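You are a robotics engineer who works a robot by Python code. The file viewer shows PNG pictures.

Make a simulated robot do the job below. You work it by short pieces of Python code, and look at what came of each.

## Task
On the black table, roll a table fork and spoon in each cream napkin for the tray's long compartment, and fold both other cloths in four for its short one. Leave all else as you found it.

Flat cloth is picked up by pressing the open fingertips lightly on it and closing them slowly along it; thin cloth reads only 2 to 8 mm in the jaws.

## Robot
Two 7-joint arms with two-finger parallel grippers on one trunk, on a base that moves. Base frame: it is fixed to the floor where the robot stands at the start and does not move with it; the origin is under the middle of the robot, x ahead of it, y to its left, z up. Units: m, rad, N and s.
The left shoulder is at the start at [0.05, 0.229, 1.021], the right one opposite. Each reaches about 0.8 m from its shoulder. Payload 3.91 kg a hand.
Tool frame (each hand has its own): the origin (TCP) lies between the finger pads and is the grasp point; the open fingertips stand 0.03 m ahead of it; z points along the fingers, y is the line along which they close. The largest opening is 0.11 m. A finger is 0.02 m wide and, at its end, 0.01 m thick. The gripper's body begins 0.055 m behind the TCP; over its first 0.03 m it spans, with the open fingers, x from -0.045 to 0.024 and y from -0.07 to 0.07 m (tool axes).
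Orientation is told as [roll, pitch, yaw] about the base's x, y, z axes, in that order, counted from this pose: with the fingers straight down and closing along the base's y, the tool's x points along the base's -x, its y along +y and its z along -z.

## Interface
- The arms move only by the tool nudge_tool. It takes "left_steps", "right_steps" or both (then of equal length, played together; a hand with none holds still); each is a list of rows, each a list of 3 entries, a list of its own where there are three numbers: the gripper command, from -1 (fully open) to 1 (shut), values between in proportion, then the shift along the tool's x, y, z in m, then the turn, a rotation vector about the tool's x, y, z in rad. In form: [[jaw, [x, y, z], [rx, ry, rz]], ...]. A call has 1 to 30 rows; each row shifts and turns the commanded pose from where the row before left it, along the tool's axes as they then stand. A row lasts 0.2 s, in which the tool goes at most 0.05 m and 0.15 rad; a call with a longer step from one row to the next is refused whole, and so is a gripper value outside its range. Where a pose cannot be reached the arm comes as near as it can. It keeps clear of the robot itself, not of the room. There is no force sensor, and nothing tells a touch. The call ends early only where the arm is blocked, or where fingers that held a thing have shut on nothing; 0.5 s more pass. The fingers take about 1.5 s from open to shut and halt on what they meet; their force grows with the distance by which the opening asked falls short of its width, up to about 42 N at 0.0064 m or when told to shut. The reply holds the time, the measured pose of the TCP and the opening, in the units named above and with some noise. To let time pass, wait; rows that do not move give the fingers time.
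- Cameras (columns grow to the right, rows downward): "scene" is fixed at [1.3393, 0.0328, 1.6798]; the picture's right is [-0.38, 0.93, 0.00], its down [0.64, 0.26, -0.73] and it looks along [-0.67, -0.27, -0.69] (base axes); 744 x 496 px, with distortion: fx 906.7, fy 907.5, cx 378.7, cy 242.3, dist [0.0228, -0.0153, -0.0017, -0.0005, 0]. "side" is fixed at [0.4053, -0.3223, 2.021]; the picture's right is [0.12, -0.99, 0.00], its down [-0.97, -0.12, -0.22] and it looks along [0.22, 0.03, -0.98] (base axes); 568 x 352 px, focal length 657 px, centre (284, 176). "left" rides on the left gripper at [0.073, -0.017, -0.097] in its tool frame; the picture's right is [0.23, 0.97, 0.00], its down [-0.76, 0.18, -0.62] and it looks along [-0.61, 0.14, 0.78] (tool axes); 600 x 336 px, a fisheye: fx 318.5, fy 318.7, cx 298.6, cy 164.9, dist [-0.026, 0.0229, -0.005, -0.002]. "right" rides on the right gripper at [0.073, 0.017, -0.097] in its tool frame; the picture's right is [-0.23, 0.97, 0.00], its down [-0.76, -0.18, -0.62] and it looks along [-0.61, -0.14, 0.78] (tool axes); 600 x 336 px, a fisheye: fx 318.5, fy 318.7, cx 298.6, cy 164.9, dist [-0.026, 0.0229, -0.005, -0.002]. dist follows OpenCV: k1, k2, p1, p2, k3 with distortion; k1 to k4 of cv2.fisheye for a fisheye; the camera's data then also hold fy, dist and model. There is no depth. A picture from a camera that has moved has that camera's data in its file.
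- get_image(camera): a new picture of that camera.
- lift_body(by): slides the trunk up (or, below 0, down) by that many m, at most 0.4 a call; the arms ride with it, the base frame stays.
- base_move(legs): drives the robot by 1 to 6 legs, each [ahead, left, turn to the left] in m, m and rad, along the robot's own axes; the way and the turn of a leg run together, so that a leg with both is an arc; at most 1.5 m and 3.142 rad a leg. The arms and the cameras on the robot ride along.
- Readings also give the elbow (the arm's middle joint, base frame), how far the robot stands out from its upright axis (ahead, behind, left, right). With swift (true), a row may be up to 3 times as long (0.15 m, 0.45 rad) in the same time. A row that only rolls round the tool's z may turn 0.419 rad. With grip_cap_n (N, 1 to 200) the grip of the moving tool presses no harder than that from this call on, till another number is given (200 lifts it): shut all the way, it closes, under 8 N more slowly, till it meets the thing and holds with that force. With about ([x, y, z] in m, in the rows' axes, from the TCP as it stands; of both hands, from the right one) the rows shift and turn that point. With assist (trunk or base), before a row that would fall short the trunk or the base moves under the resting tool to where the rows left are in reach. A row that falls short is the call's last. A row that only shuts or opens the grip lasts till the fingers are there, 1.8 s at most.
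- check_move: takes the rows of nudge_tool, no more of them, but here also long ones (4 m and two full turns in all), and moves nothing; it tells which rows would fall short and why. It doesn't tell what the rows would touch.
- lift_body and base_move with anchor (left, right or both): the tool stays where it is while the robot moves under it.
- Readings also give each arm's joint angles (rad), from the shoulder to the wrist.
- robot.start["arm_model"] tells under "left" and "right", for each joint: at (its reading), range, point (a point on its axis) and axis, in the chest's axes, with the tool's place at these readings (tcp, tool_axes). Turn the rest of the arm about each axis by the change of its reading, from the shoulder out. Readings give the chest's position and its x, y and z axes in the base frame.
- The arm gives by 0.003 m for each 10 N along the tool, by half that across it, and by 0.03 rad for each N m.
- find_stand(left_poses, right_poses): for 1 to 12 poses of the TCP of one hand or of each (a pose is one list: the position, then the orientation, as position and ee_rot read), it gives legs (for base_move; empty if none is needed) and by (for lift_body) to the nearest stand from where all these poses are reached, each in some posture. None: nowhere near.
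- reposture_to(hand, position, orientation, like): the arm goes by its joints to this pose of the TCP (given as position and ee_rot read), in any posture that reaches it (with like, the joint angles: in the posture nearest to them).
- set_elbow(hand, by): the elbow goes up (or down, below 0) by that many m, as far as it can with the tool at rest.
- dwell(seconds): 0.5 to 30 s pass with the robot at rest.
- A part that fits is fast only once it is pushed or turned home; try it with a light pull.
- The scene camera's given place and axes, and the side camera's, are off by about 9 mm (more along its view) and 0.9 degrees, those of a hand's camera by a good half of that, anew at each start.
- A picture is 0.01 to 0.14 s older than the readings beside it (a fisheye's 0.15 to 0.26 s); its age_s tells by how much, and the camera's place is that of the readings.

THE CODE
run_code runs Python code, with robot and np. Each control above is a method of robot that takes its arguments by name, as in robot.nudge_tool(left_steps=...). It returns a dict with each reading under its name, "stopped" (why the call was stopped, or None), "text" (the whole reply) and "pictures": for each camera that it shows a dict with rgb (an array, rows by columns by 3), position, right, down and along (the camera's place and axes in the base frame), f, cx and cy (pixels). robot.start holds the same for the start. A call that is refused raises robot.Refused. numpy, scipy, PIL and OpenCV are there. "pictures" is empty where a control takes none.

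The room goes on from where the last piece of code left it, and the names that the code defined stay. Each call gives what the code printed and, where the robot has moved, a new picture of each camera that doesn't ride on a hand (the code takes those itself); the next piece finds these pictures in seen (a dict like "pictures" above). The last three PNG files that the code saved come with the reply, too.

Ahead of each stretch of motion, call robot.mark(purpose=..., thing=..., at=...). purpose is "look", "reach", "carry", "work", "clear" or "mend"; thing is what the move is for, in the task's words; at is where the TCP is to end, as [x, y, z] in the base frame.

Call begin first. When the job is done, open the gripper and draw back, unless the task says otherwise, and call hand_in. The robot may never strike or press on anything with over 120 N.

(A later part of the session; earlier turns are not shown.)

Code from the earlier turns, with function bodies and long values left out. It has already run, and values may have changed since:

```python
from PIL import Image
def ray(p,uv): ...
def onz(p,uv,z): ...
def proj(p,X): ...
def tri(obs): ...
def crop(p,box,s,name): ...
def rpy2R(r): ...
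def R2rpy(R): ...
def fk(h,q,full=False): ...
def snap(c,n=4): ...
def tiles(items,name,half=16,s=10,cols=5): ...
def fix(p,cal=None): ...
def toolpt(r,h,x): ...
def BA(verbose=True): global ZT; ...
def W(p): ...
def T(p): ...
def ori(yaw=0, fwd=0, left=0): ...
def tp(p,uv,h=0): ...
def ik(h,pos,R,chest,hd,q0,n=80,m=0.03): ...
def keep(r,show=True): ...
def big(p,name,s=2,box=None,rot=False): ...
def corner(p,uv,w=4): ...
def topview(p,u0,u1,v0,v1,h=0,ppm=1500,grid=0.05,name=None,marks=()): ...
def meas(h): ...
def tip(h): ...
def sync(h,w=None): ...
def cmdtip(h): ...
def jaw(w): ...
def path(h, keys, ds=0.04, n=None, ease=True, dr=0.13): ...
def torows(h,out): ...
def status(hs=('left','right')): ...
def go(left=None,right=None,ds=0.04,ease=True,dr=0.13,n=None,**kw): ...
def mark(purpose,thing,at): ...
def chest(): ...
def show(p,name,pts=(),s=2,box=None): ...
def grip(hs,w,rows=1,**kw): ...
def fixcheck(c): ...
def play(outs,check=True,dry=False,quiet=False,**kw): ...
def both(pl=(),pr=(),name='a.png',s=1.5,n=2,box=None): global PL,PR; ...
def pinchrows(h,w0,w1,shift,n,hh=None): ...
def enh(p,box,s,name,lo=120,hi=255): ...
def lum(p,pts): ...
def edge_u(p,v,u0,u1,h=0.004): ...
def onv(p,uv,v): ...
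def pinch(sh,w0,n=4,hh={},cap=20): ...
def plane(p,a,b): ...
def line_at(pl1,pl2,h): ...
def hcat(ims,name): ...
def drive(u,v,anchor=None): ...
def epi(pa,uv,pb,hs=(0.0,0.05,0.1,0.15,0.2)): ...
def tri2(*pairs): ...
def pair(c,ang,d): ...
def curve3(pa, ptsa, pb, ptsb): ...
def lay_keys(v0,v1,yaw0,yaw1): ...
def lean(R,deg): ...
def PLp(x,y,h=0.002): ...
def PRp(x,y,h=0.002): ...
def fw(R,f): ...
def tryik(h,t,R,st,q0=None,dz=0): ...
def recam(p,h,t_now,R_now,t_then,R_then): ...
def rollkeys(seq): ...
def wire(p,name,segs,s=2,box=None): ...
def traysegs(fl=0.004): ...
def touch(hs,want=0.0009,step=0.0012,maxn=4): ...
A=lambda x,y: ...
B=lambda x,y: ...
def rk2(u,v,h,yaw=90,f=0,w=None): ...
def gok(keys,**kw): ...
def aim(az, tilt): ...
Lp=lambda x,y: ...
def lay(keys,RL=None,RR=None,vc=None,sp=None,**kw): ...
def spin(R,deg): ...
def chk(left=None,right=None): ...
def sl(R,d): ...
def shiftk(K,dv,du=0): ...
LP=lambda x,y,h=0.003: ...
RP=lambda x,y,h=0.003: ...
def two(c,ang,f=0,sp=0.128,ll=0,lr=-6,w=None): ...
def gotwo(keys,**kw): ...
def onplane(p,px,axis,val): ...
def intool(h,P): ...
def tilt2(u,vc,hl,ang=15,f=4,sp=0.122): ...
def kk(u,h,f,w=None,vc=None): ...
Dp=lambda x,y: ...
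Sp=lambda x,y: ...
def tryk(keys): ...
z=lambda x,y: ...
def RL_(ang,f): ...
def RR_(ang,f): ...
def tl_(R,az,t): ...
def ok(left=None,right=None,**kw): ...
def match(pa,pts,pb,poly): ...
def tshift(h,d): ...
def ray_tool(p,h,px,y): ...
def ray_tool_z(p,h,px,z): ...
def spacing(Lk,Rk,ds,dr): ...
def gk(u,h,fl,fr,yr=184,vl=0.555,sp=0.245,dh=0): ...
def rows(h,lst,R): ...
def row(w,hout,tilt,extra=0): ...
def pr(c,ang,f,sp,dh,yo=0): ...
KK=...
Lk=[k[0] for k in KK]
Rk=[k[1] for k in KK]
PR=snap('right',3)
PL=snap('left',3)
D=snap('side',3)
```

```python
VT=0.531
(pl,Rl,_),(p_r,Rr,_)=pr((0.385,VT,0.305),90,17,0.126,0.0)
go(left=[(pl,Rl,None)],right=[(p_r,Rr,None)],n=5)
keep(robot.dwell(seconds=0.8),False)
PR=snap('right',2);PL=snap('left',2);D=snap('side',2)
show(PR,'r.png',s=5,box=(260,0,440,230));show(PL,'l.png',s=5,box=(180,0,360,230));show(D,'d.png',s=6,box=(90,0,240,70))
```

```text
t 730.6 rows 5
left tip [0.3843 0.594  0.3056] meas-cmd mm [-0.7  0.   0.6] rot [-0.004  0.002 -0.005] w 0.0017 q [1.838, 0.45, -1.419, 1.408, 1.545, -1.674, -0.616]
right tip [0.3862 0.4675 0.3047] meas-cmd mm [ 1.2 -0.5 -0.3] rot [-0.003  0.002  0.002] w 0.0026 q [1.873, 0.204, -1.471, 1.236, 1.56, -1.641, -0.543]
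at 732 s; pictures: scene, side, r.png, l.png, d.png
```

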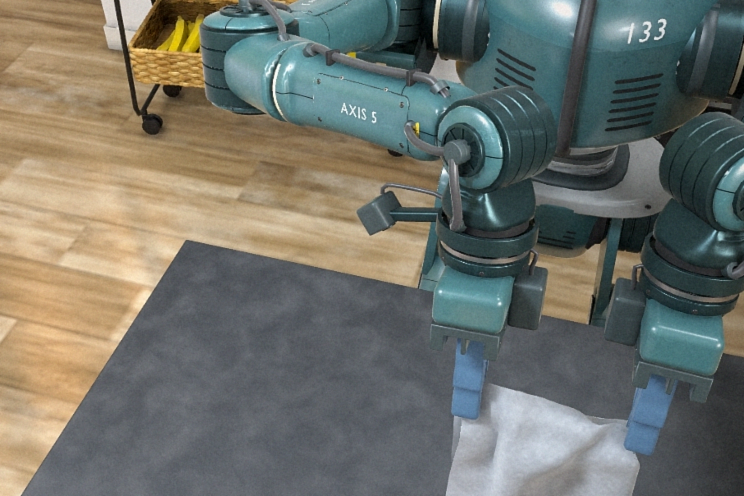

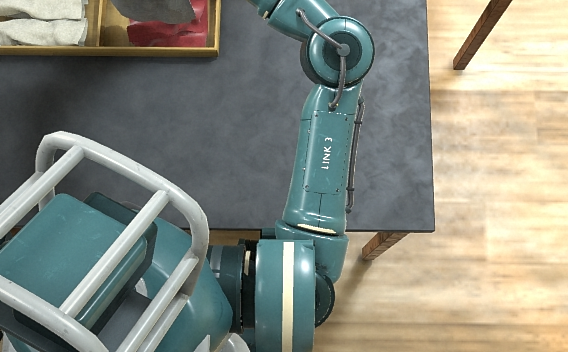

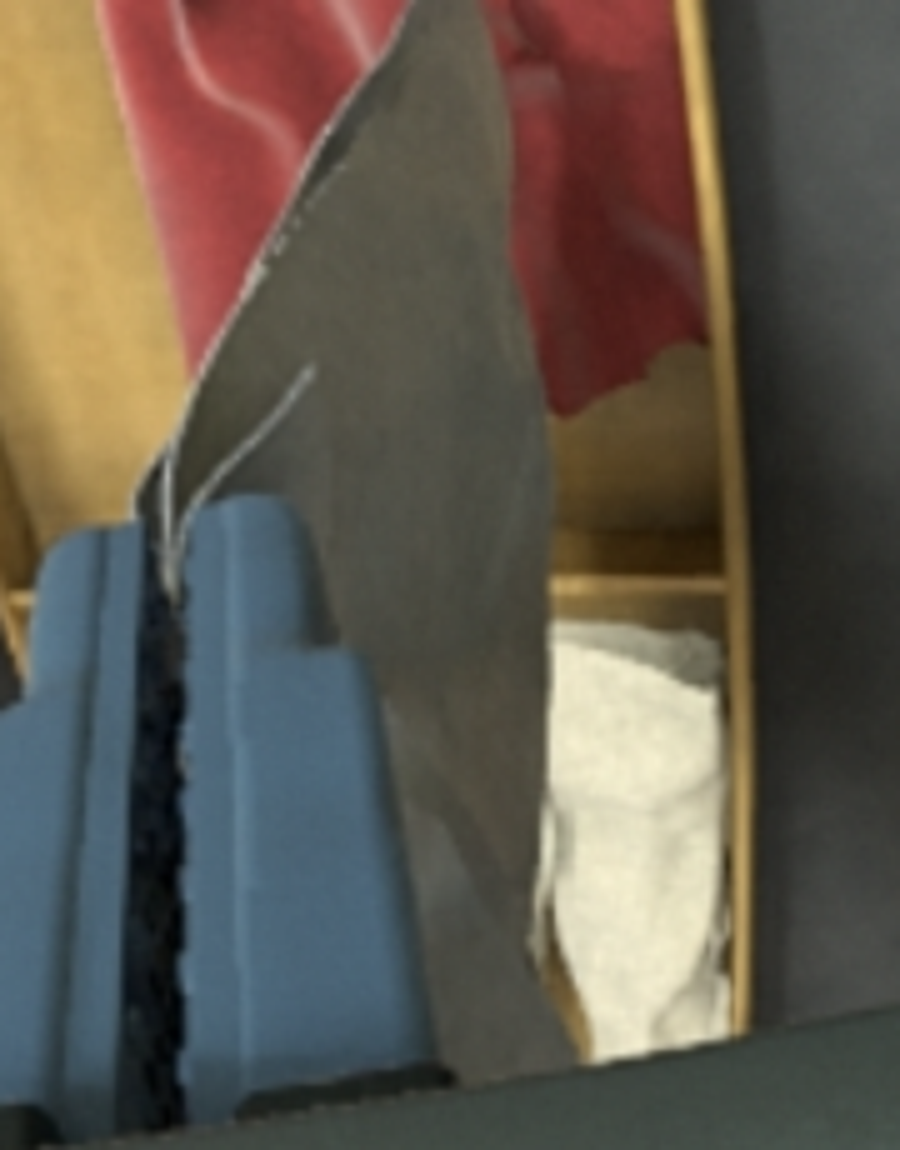

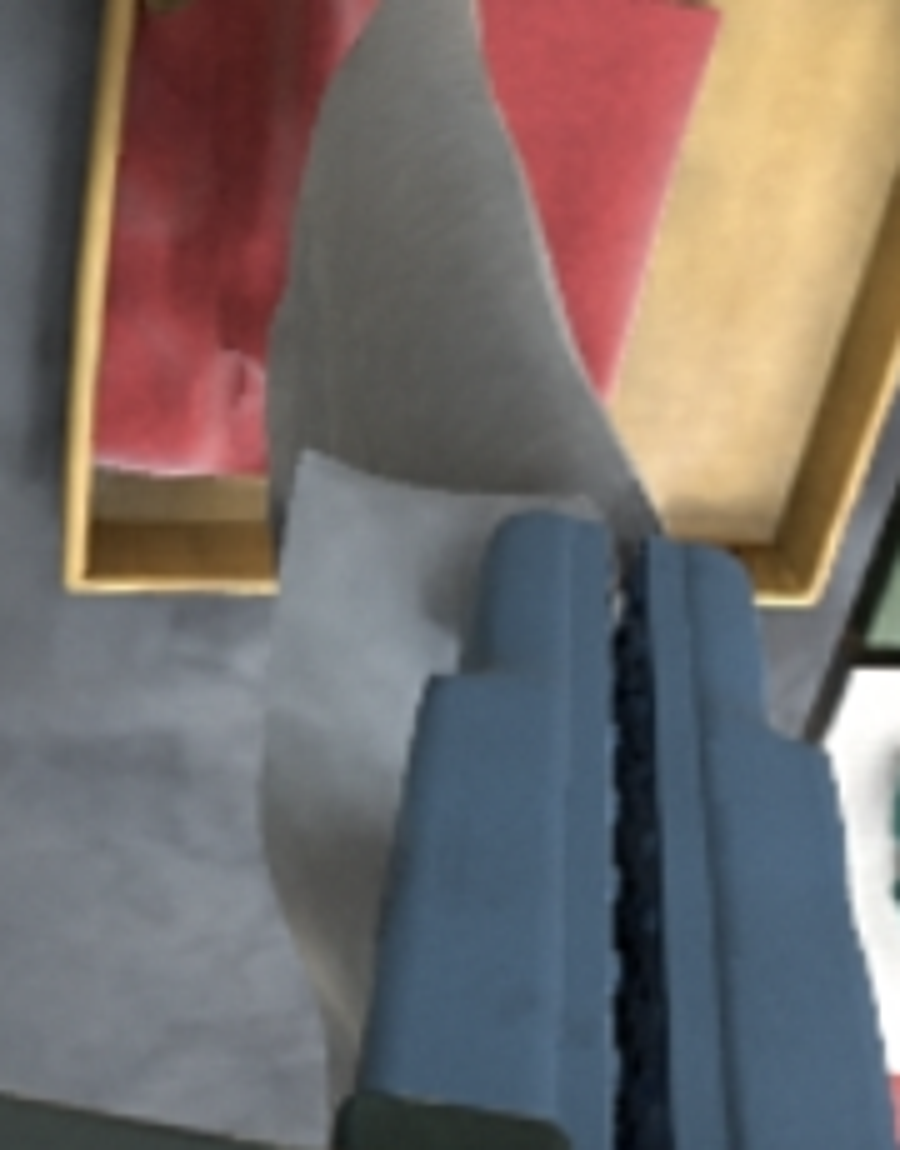

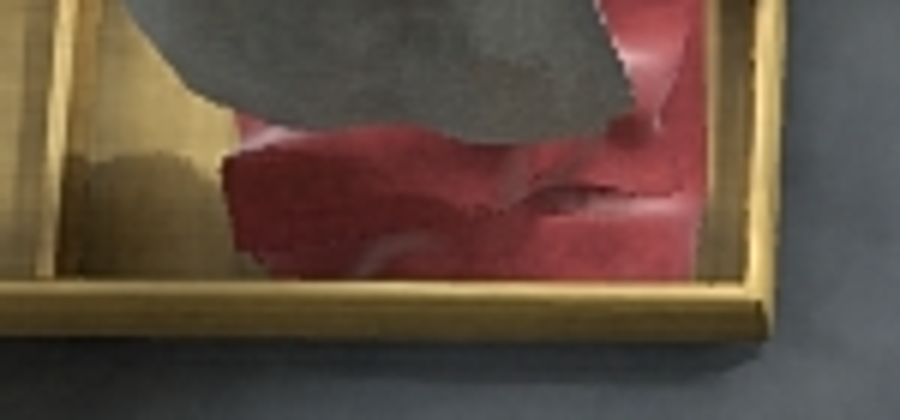

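```python
print([tp(D,px,0.062)[0].round(3) for px in [(120.5,14.5),(145,21),(172,23),(195,18)]])
VT=0.529
mark('work','grey cloth (second fold, in the short compartment)',(0.42,VT,0.022))
KK=[pr((0.364,VT,0.287),90,15,0.126,0),pr((0.364,VT,0.263),90,15,0.126,0),pr((0.38,VT,0.243),90,17,0.126,0),pr((0.435,VT,0.186),90,22,0.126,0),pr((0.517,VT,0.105),90,29,0.126,0)]
go(left=[k[0] for k in KK],right=[k[1] for k in KK],ds=0.017)
both(name='b.png',n=2)
D=snap('side',3);show(D,'d.png',s=6,box=(90,0,240,70))
a=topview(PL,0.33,0.6,0.40,0.67,h=0.018,ppm=1800);b=topview(PR,0.33,0.6,0.40,0.67,h=0.018,ppm=1800)
c=Image.new('RGB',(a.width*2,a.height));c.paste(a,(0,0));c.paste(b,(a.width,0));c.save('t.png')
```

```text
[array([0.399, 0.597, 0.062]), array([0.386, 0.549, 0.062]), array([0.382, 0.498, 0.062]), array([0.393, 0.454, 0.062])]
t 736.1 rows 17
left tip [0.5157 0.5914 0.1052] meas-cmd mm [-1.3 -0.6  0.2] rot [ 0.001  0.002 -0.001] w 0.0017 q [1.482, 0.295, -1.573, 1.037, 1.169, -1.119, -0.744]
right tip [0.518  0.4657 0.105 ] meas-cmd mm [ 1.  -0.3 -0. ] rot [-0.005  0.     0.001] w 0.0026 q [1.51, 0.045, -1.639, 0.82, 1.215, -1.107, -0.705]
at 736 s; pictures: scene, side, b.png, d.png, t.png
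```

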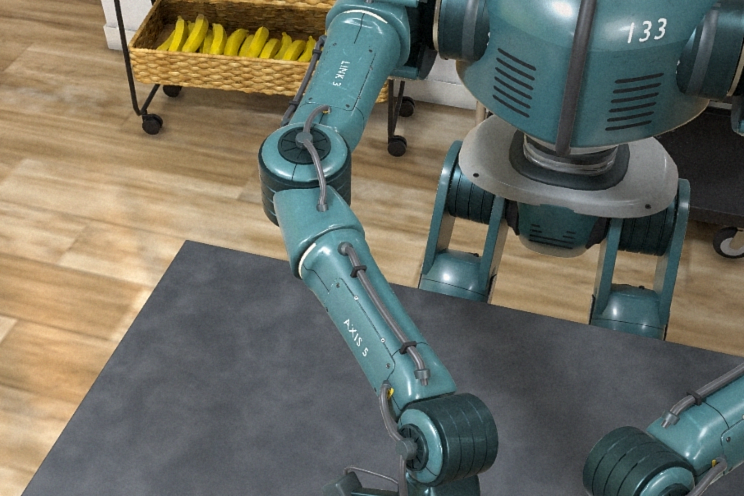

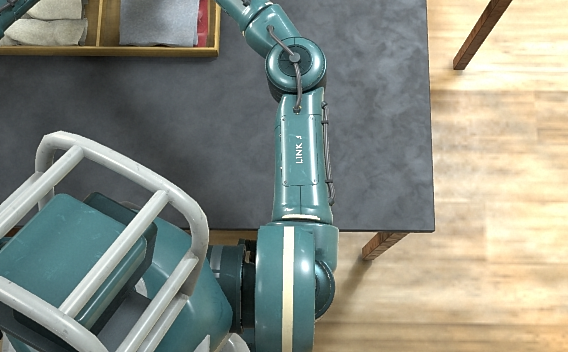

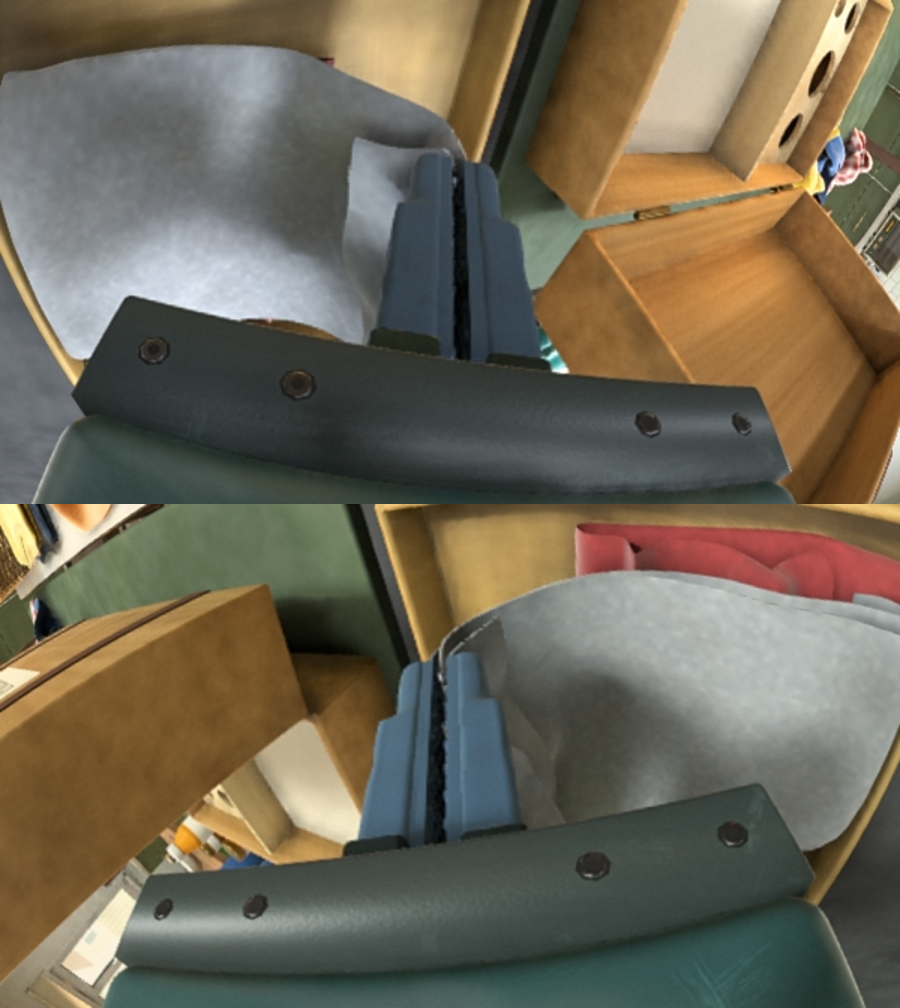

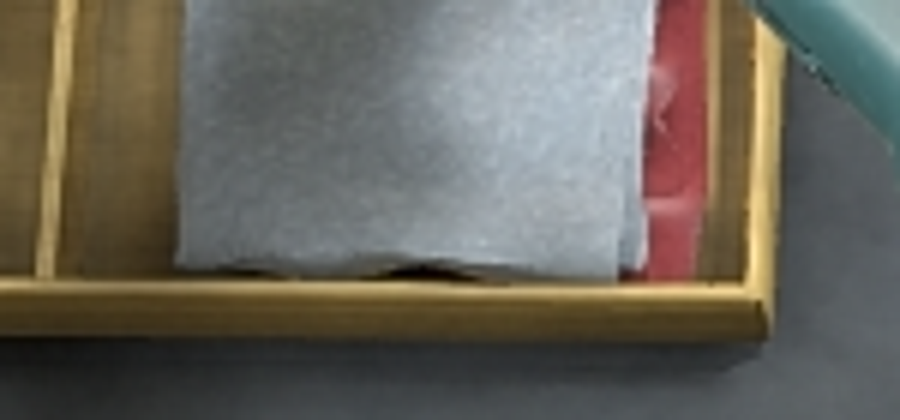

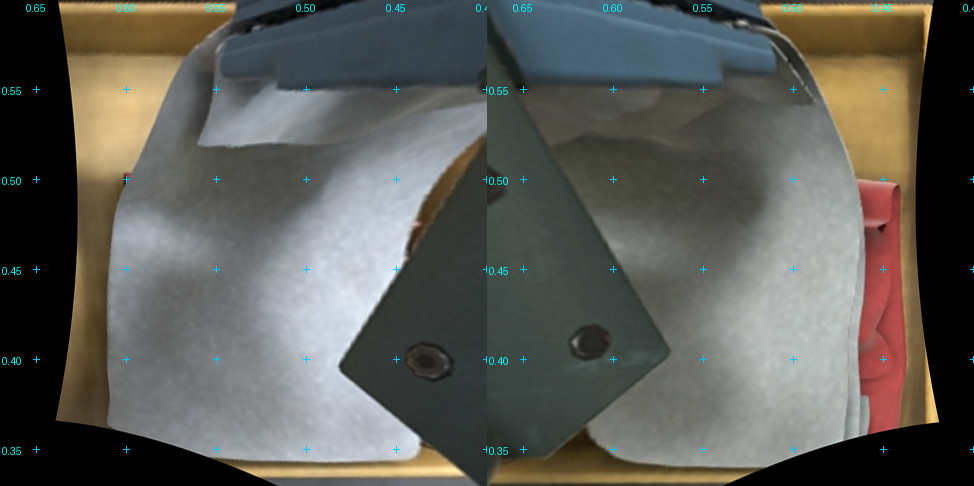

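```python
VT=0.534
KK=[pr((0.536,0.531,0.092),90,32,0.126,0),pr((0.531,0.532,0.085),90,31,0.126,0),pr((0.502,VT,0.088),90,23,0.126,0),pr((0.472,VT,0.072),90,14,0.126,0),pr((0.448,VT,0.05),90,6,0.126,0),pr((0.437,VT,0.034),90,2,0.126,0)]
go(left=[k[0] for k in KK],right=[k[1] for k in KK],ds=0.013,dr=0.06)
both(name='b.png',n=2)
D=snap('side',3);show(D,'d.png',s=6,box=(90,0,240,70))
```

```text
t 739.2 rows 13
left tip [0.4356 0.5967 0.0341] meas-cmd mm [-1.4 -0.3  0.1] rot [ 0.002  0.005 -0.005] w 0.0017 q [1.395, 0.218, -1.538, 0.845, 1.456, -1.408, -0.944]
right tip [0.4382 0.4702 0.0339] meas-cmd mm [ 1.2 -0.8 -0.1] rot [-0.002  0.002  0.005] w 0.0026 q [1.407, -0.096, -1.564, 0.515, 1.478, -1.393, -0.962]
at 739 s; pictures: scene, side, b.png, d.png
```

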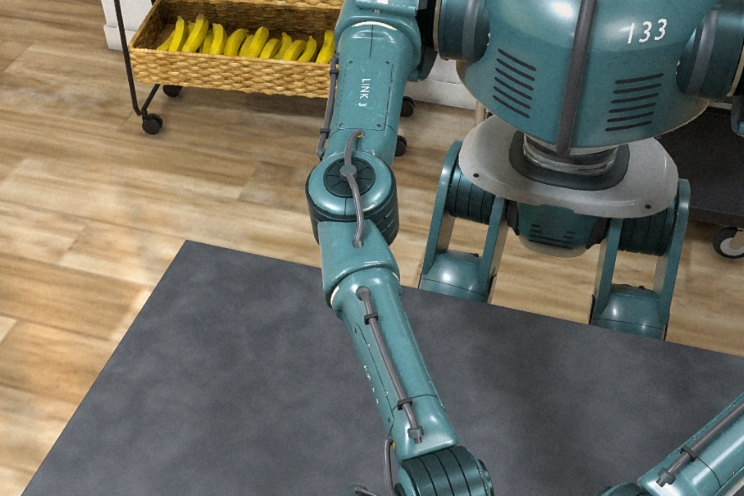

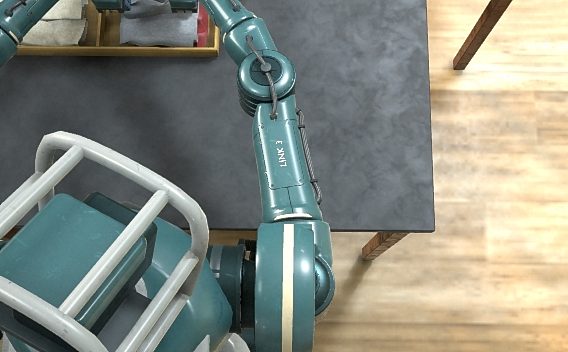

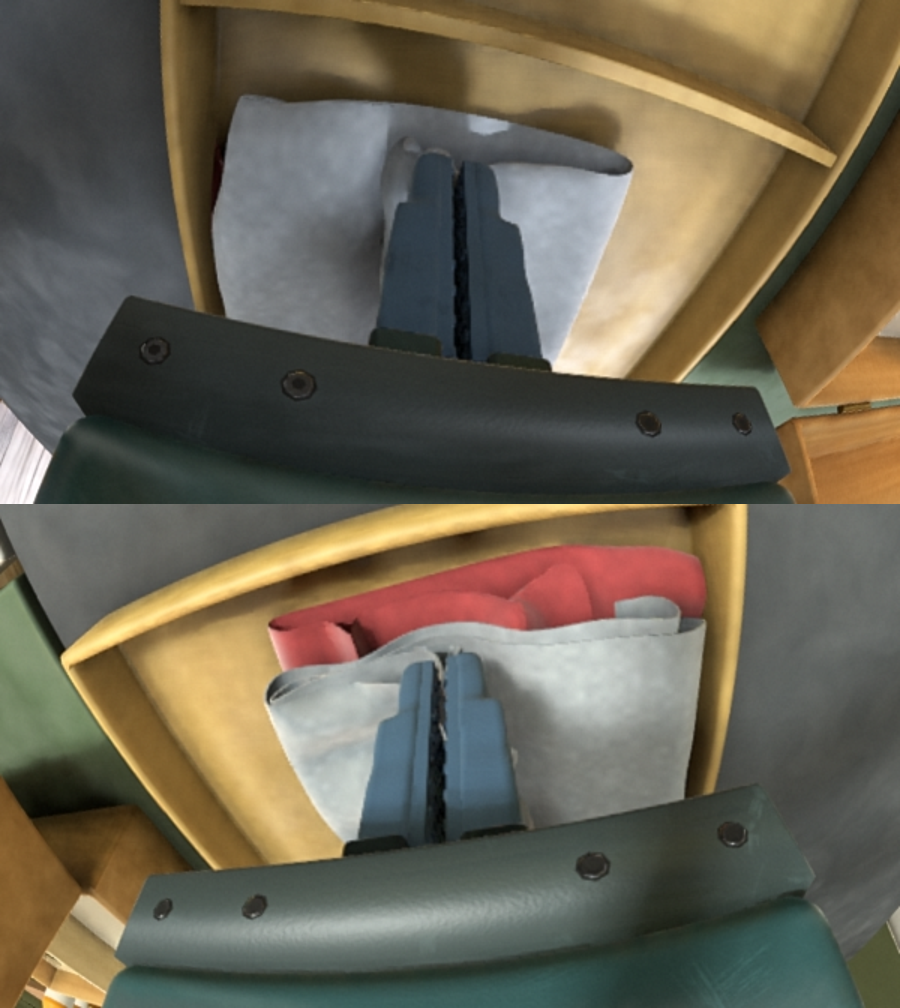

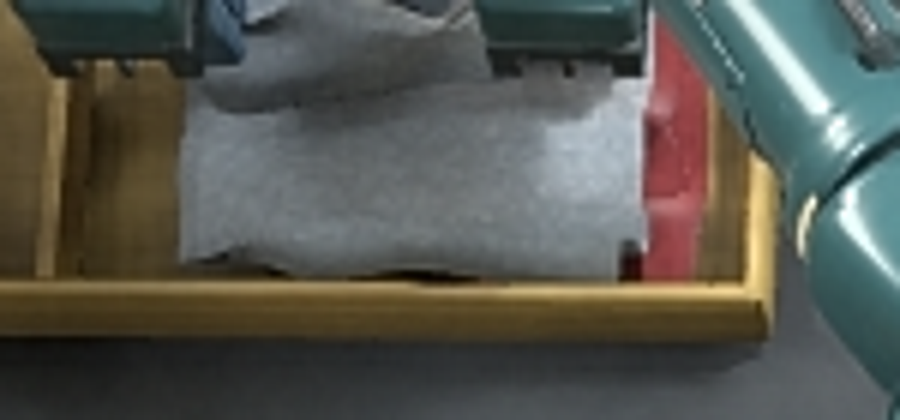

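```python
PL=snap('left',6);PR=snap('right',6)
def enh(p,lo,g):
    q=dict(p);q['rgb']=np.clip((p['rgb'].astype(float)-lo)*g,0,255).astype(np.uint8);return q
show(enh(PL,30,1.7),'l.png',s=6,box=(220,50,440,200));show(enh(PR,70,1.7),'r.png',s=6,box=(165,60,385,210))
print('L fold',PLp(632,168,0.018),'BL',PLp(242,97,0.02),'R fold',PRp(266,693,0.022),'BR',PRp(705,620,0.024))
```

```text
L fold [0.5016 0.61   0.018 ] BL [0.3651 0.61   0.02  ] R fold [0.5063 0.4667 0.022 ] BR [0.3495 0.4669 0.024 ]
at 739 s; pictures: l.png, r.png
```

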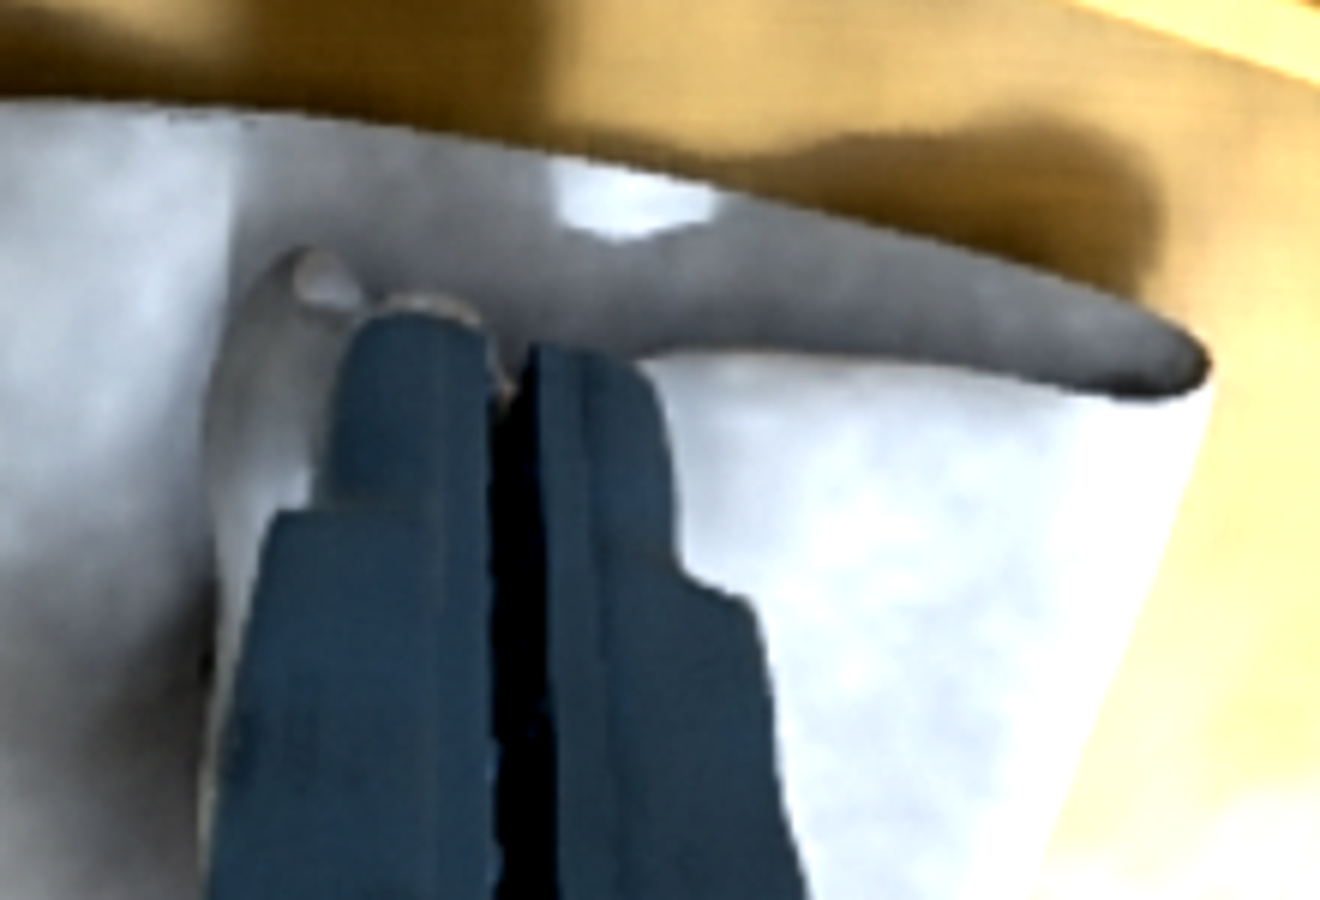

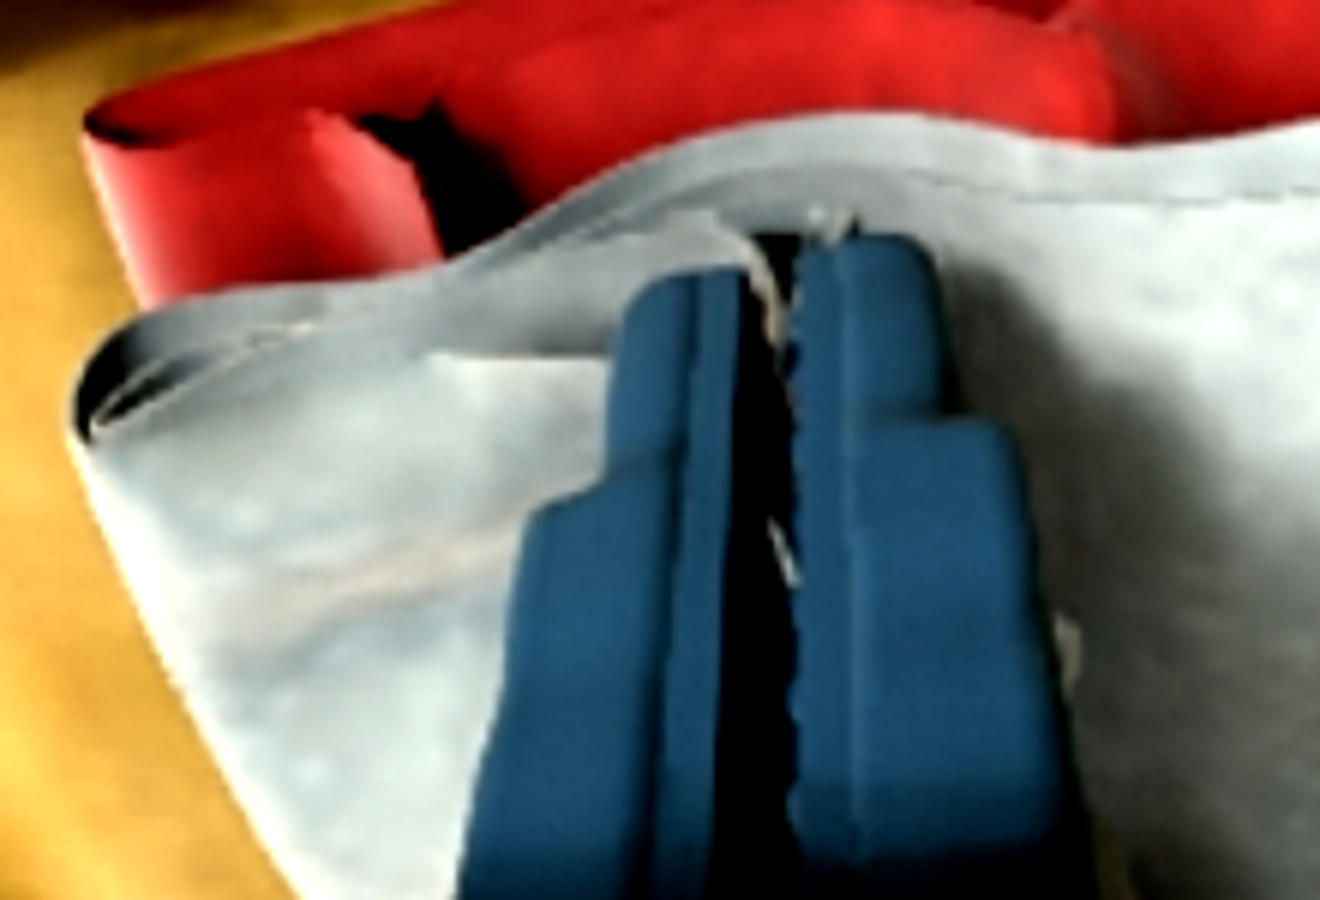

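```python
KK=[pr((0.441,VT,0.052),90,1,0.126,0),pr((0.438,VT,0.068),90,0,0.126,0)]
print(ok(left=[k[0] for k in KK],right=[k[1] for k in KK],n=4))
go(left=[k[0] for k in KK],right=[k[1] for k in KK],n=4)
PL=snap('left',4);PR=snap('right',4)
show(enh(PL,30,1.5),'l.png',s=4,box=(140,30,450,210));show(enh(PR,60,1.5),'r.png',s=4,box=(165,30,475,210))
D=snap('side',3);show(D,'d.png',s=6,box=(90,0,240,70))
```

```text
4 every row is in reach 
t 740.4 rows 4
left tip [0.4367 0.5972 0.0683] meas-cmd mm [-1.3  0.2  0.3] rot [-0.     0.    -0.006] w 0.0017 q [1.445, 0.204, -1.506, 0.813, 1.484, -1.496, -0.967]
right tip [0.4401 0.47   0.0682] meas-cmd mm [ 2.1 -1.   0.2] rot [-0.003 -0.003  0.003] w 0.0026 q [1.461, -0.126, -1.527, 0.449, 1.496, -1.477, -1.002]
at 741 s; pictures: scene, side, l.png, r.png, d.png
```

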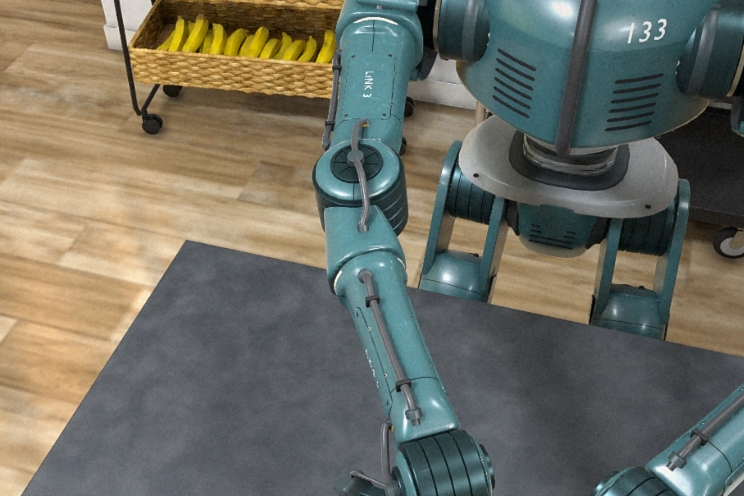

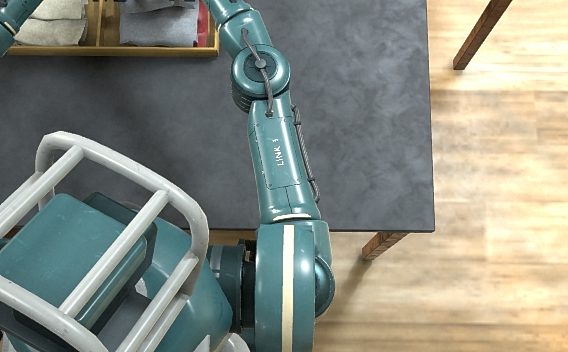

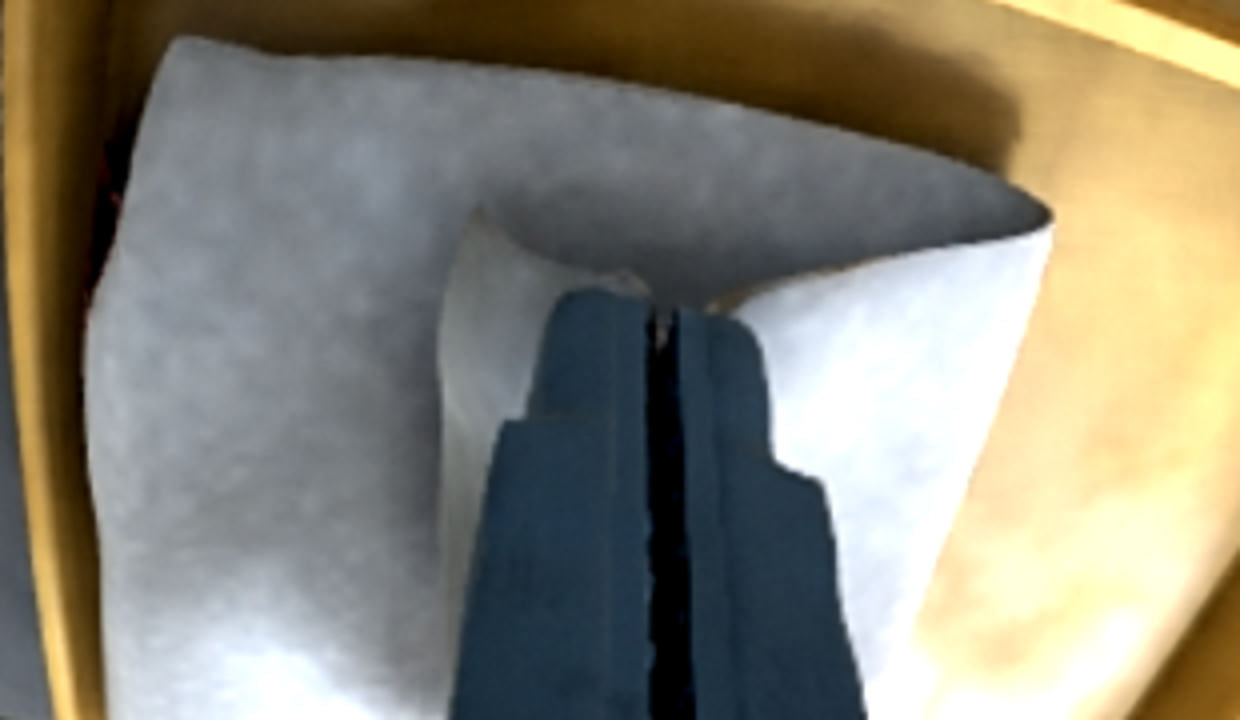

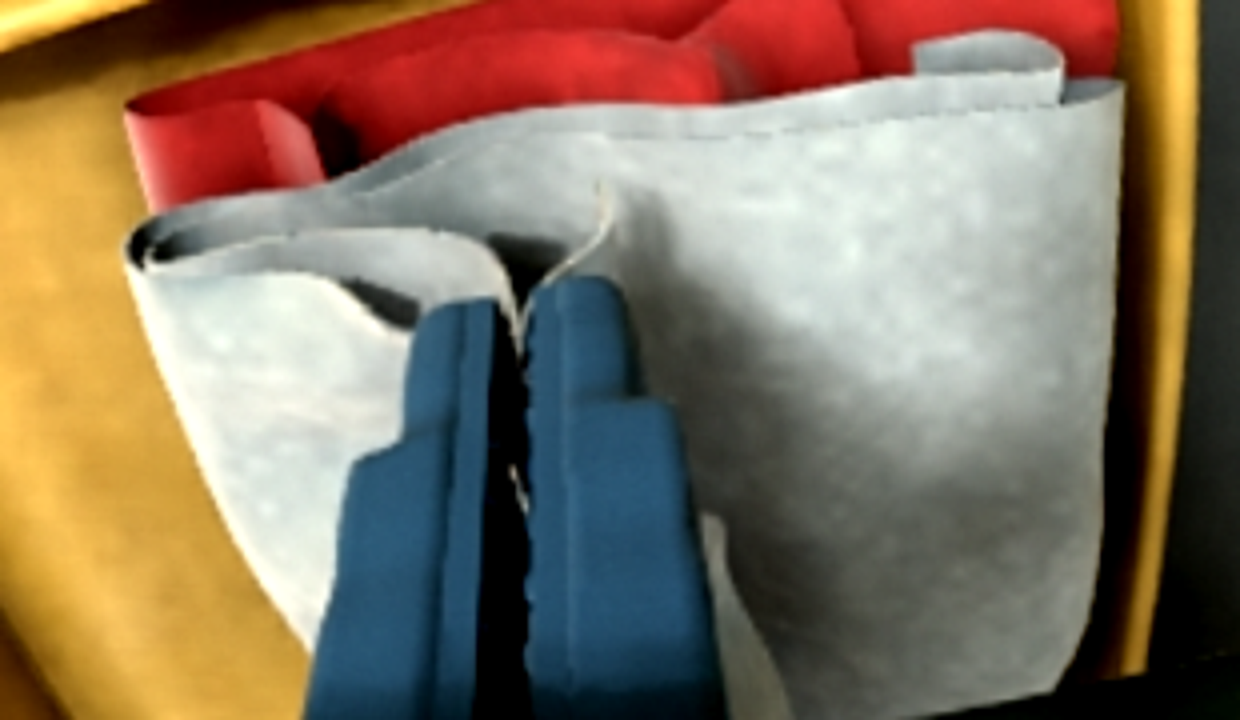

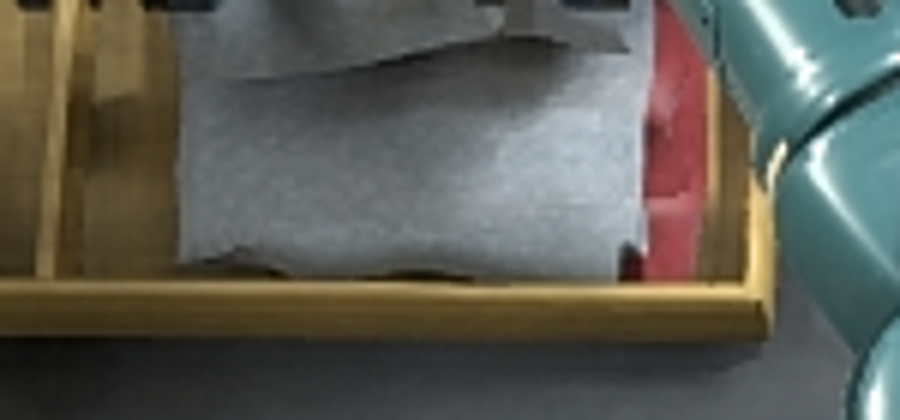

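```python
z4=lambda x,y,x0,y0:(x0+x/4-.5,y0+y/4-.5)
print('tuck corner',tp(PR,z4(915,45,165,30),0.014),'tuck fold',tp(PR,z4(1062,65,165,30),0.018),'B corner',tp(PR,z4(1122,82,165,30),0.024))
print(tri2((PR,z4(1062,68,165,30)),(D,z(648,245))),tri2((PL,z4(178,38,140,30)),(D,z(183,262))))
show(enh(PL,20,1.8),'l.png',s=10,box=(150,25,260,130));show(enh(PR,50,1.6),'r.png',s=10,box=(360,20,470,120))
D=snap('side',8);show(enh(D,10,1.7),'d.png',s=12,box=(112,20,212,55))
```

```text
tuck corner [[0.3794 0.4601 0.014 ]] tuck fold [[0.3572 0.4649 0.018 ]] B corner [[0.3496 0.4663 0.024 ]]
(array([0.3619, 0.4555, 0.033 ]), [0.0035, 0.0035]) (array([0.3627, 0.608 , 0.0113]), [0.0001, 0.0001])
at 741 s; pictures: l.png, r.png, d.png
```

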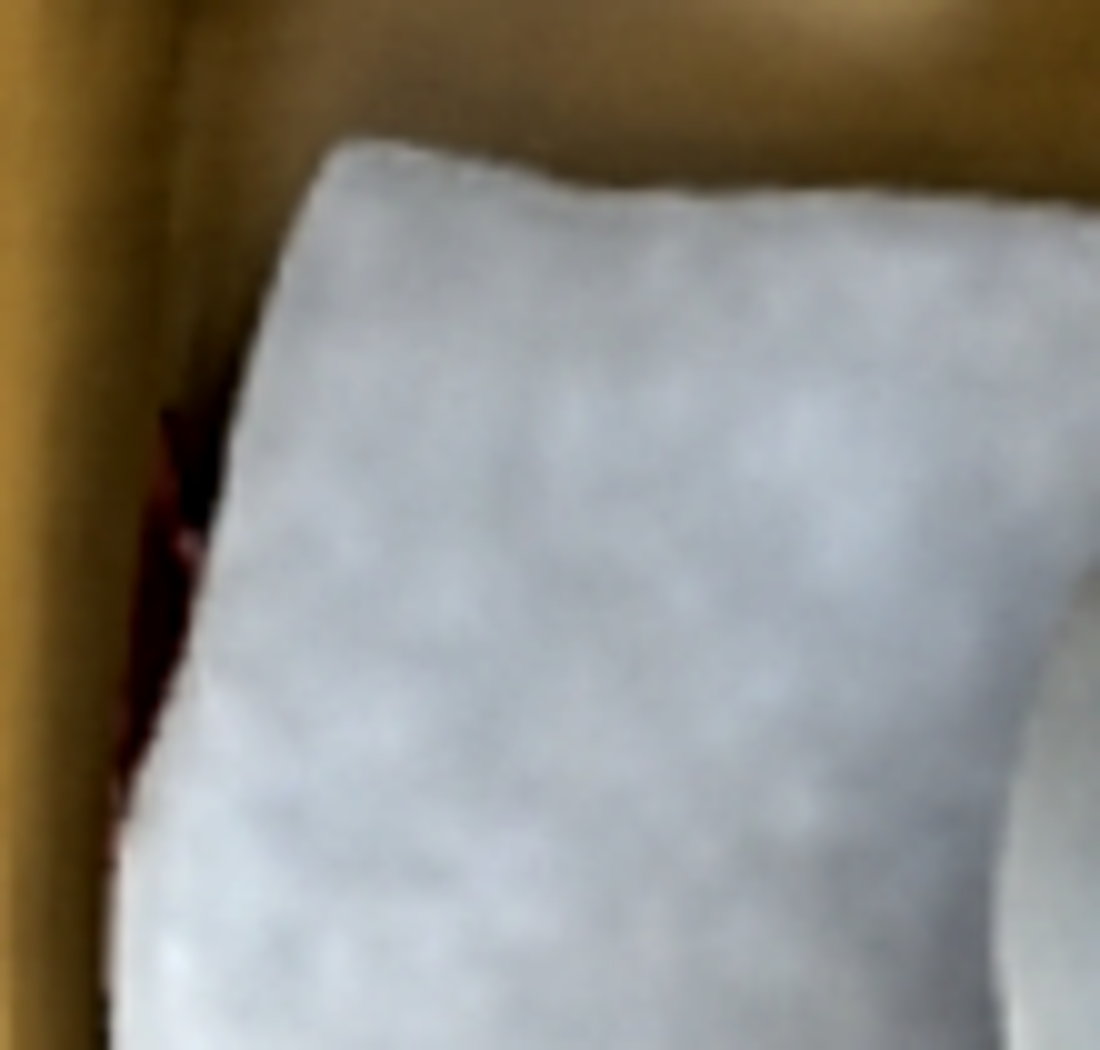

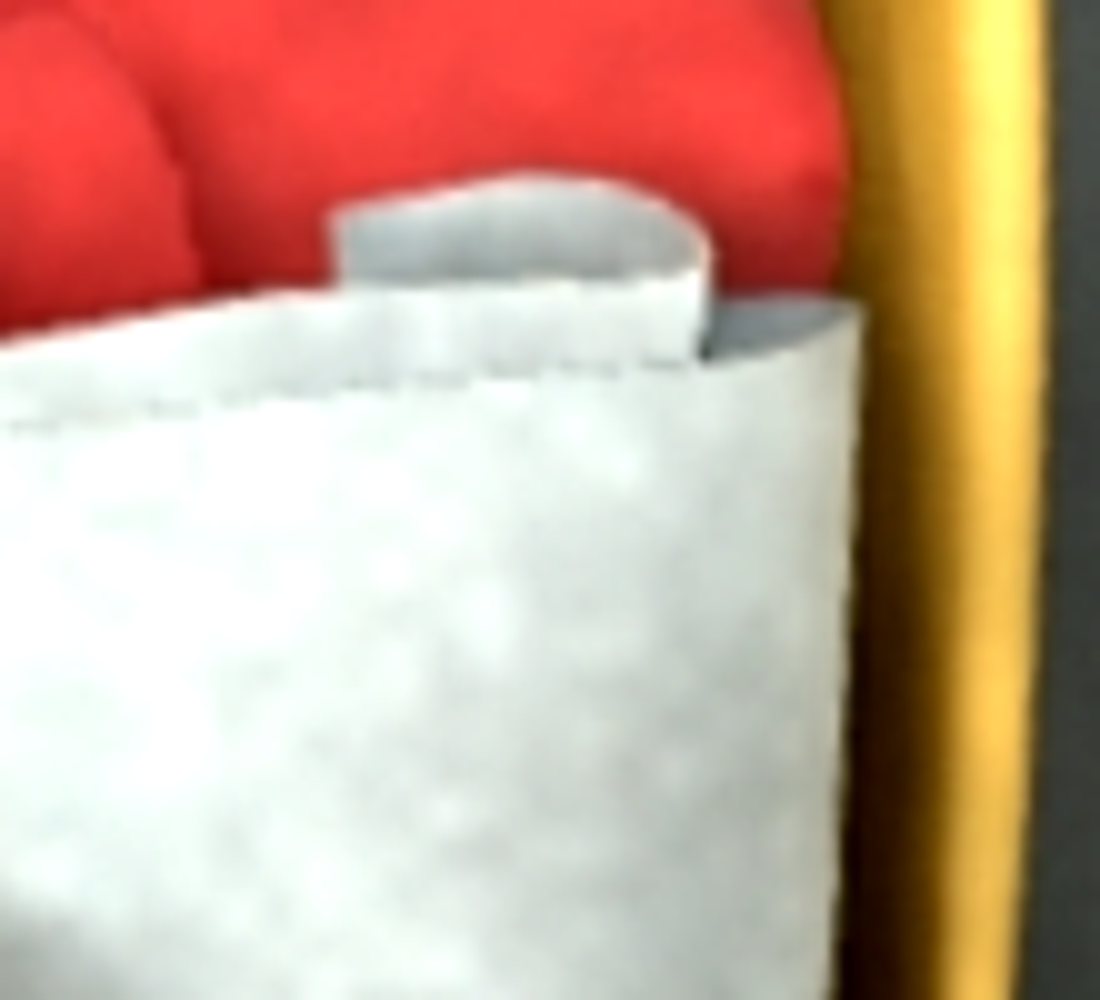

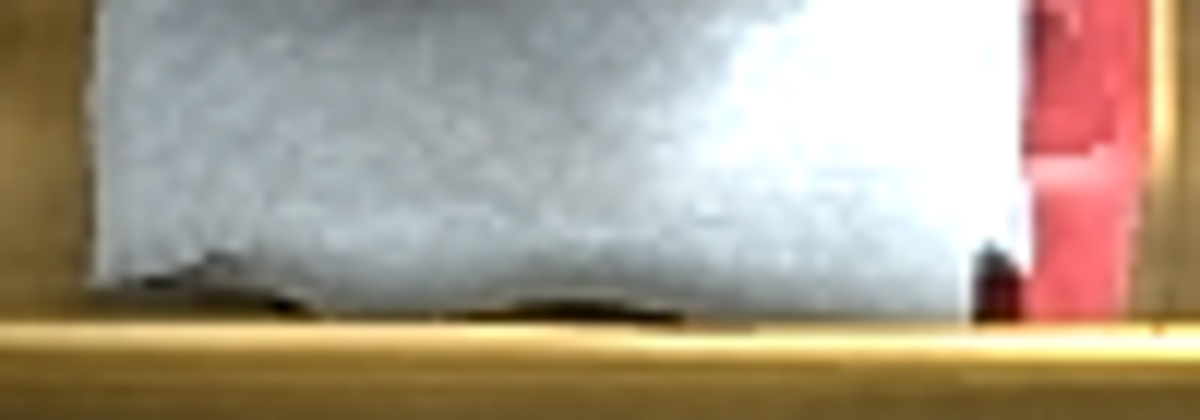

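```python
mark('mend','grey cloth (unroll its lower hem and lay it again)',(0.325,0.528,0.30))
VT=0.528
KK=[pr((0.462,0.532,0.115),90,12,0.126,0),pr((0.442,0.53,0.185),90,16,0.126,0),pr((0.395,VT,0.255),90,16,0.126,0),pr((0.365,VT,0.308),90,15,0.126,0),pr((0.32,VT,0.302),90,11,0.126,0)]
print(ok(left=[k[0] for k in KK],right=[k[1] for k in KK],ds=0.024))
go(left=[k[0] for k in KK],right=[k[1] for k in KK],ds=0.024)
keep(robot.dwell(seconds=0.6),False)
both(name='b.png',n=1);D=snap('side',2);S=snap('scene',2)
show(D,'d.png',s=6,box=(90,0,240,90))
```

```text
15 every row is in reach 
t 744.1 rows 15
left tip [0.3189 0.5909 0.3027] meas-cmd mm [-1.1 -0.1  0.7] rot [-0.003 -0.002 -0.007] w 0.0017 q [1.824, 0.511, -1.361, 1.606, 1.651, -1.772, -0.464]
right tip [0.3213 0.4639 0.3015] meas-cmd mm [ 1.3 -1.1 -0.5] rot [-0.003  0.001 -0.004] w 0.0026 q [1.866, 0.281, -1.422, 1.45, 1.662, -1.73, -0.382]
at 746 s; pictures: scene, side, b.png, d.png
```

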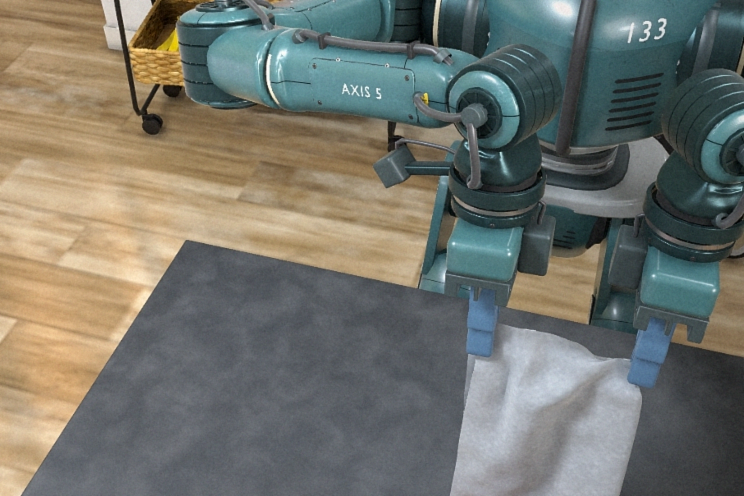

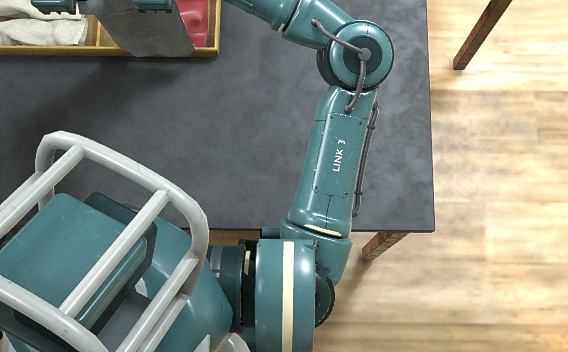

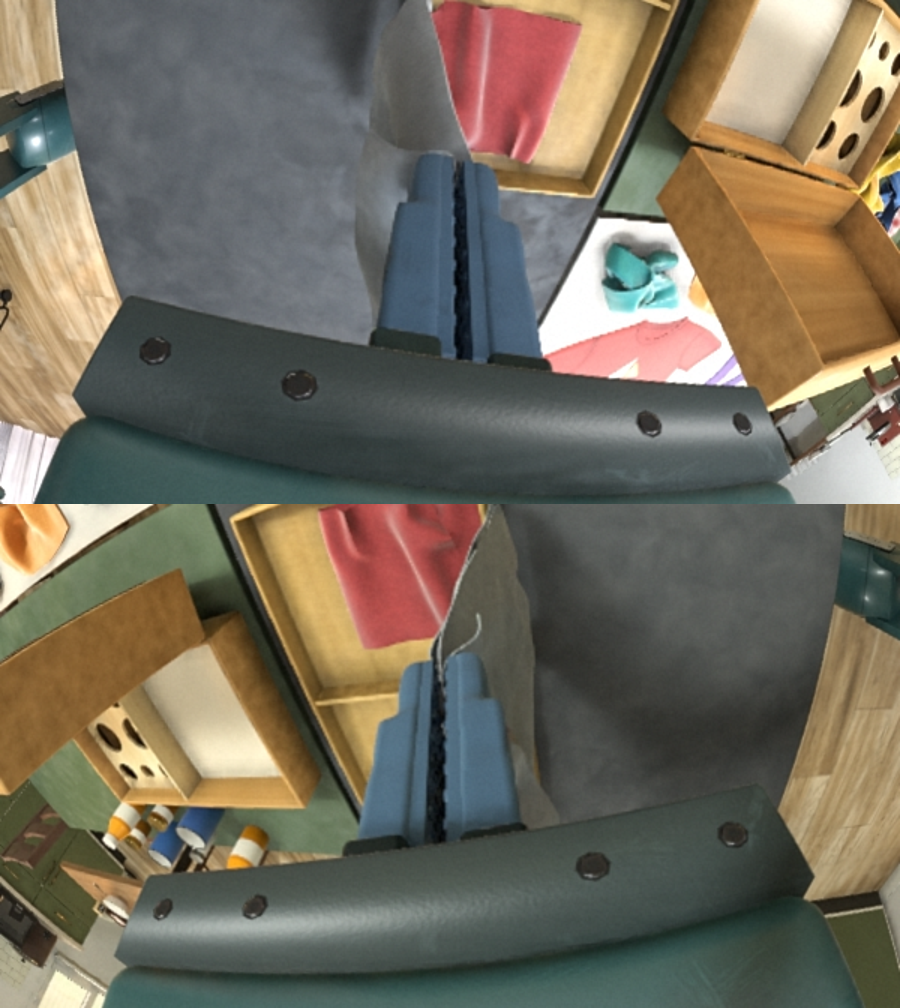

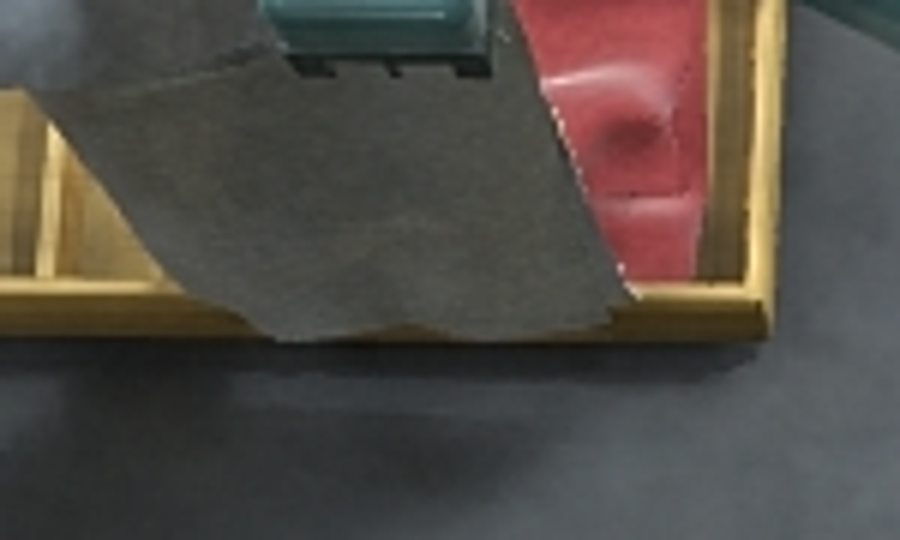

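```python
VT=0.528
mark('work','grey cloth (second fold, in the short compartment)',(0.43,VT,0.025))
KK=[pr((0.308,VT,0.288),90,10,0.126,0),pr((0.312,VT,0.272),90,10,0.126,0),pr((0.338,VT,0.258),90,12,0.126,0),pr((0.372,VT,0.238),90,15,0.126,0),pr((0.415,VT,0.20),90,19,0.126,0),pr((0.473,VT,0.147),90,25,0.126,0),pr((0.532,VT,0.10),90,31,0.126,0)]
go(left=[k[0] for k in KK],right=[k[1] for k in KK],ds=0.018)
both(name='b.png',n=2)
D=snap('side',3);show(D,'d.png',s=6,box=(90,0,240,70))
```

```text
t 750.2 rows 19
left tip [0.5308 0.5909 0.0996] meas-cmd mm [-1.2 -0.1 -0.4] rot [-0.001  0.005 -0.003] w 0.0017 q [1.468, 0.264, -1.571, 0.965, 1.154, -1.07, -0.775]
right tip [0.5337 0.464  0.0999] meas-cmd mm [ 1.7 -1.  -0.1] rot [-0.001  0.002  0.005] w 0.0026 q [1.491, 0.014, -1.63, 0.733, 1.197, -1.054, -0.752]
at 750 s; pictures: scene, side, b.png, d.png
```

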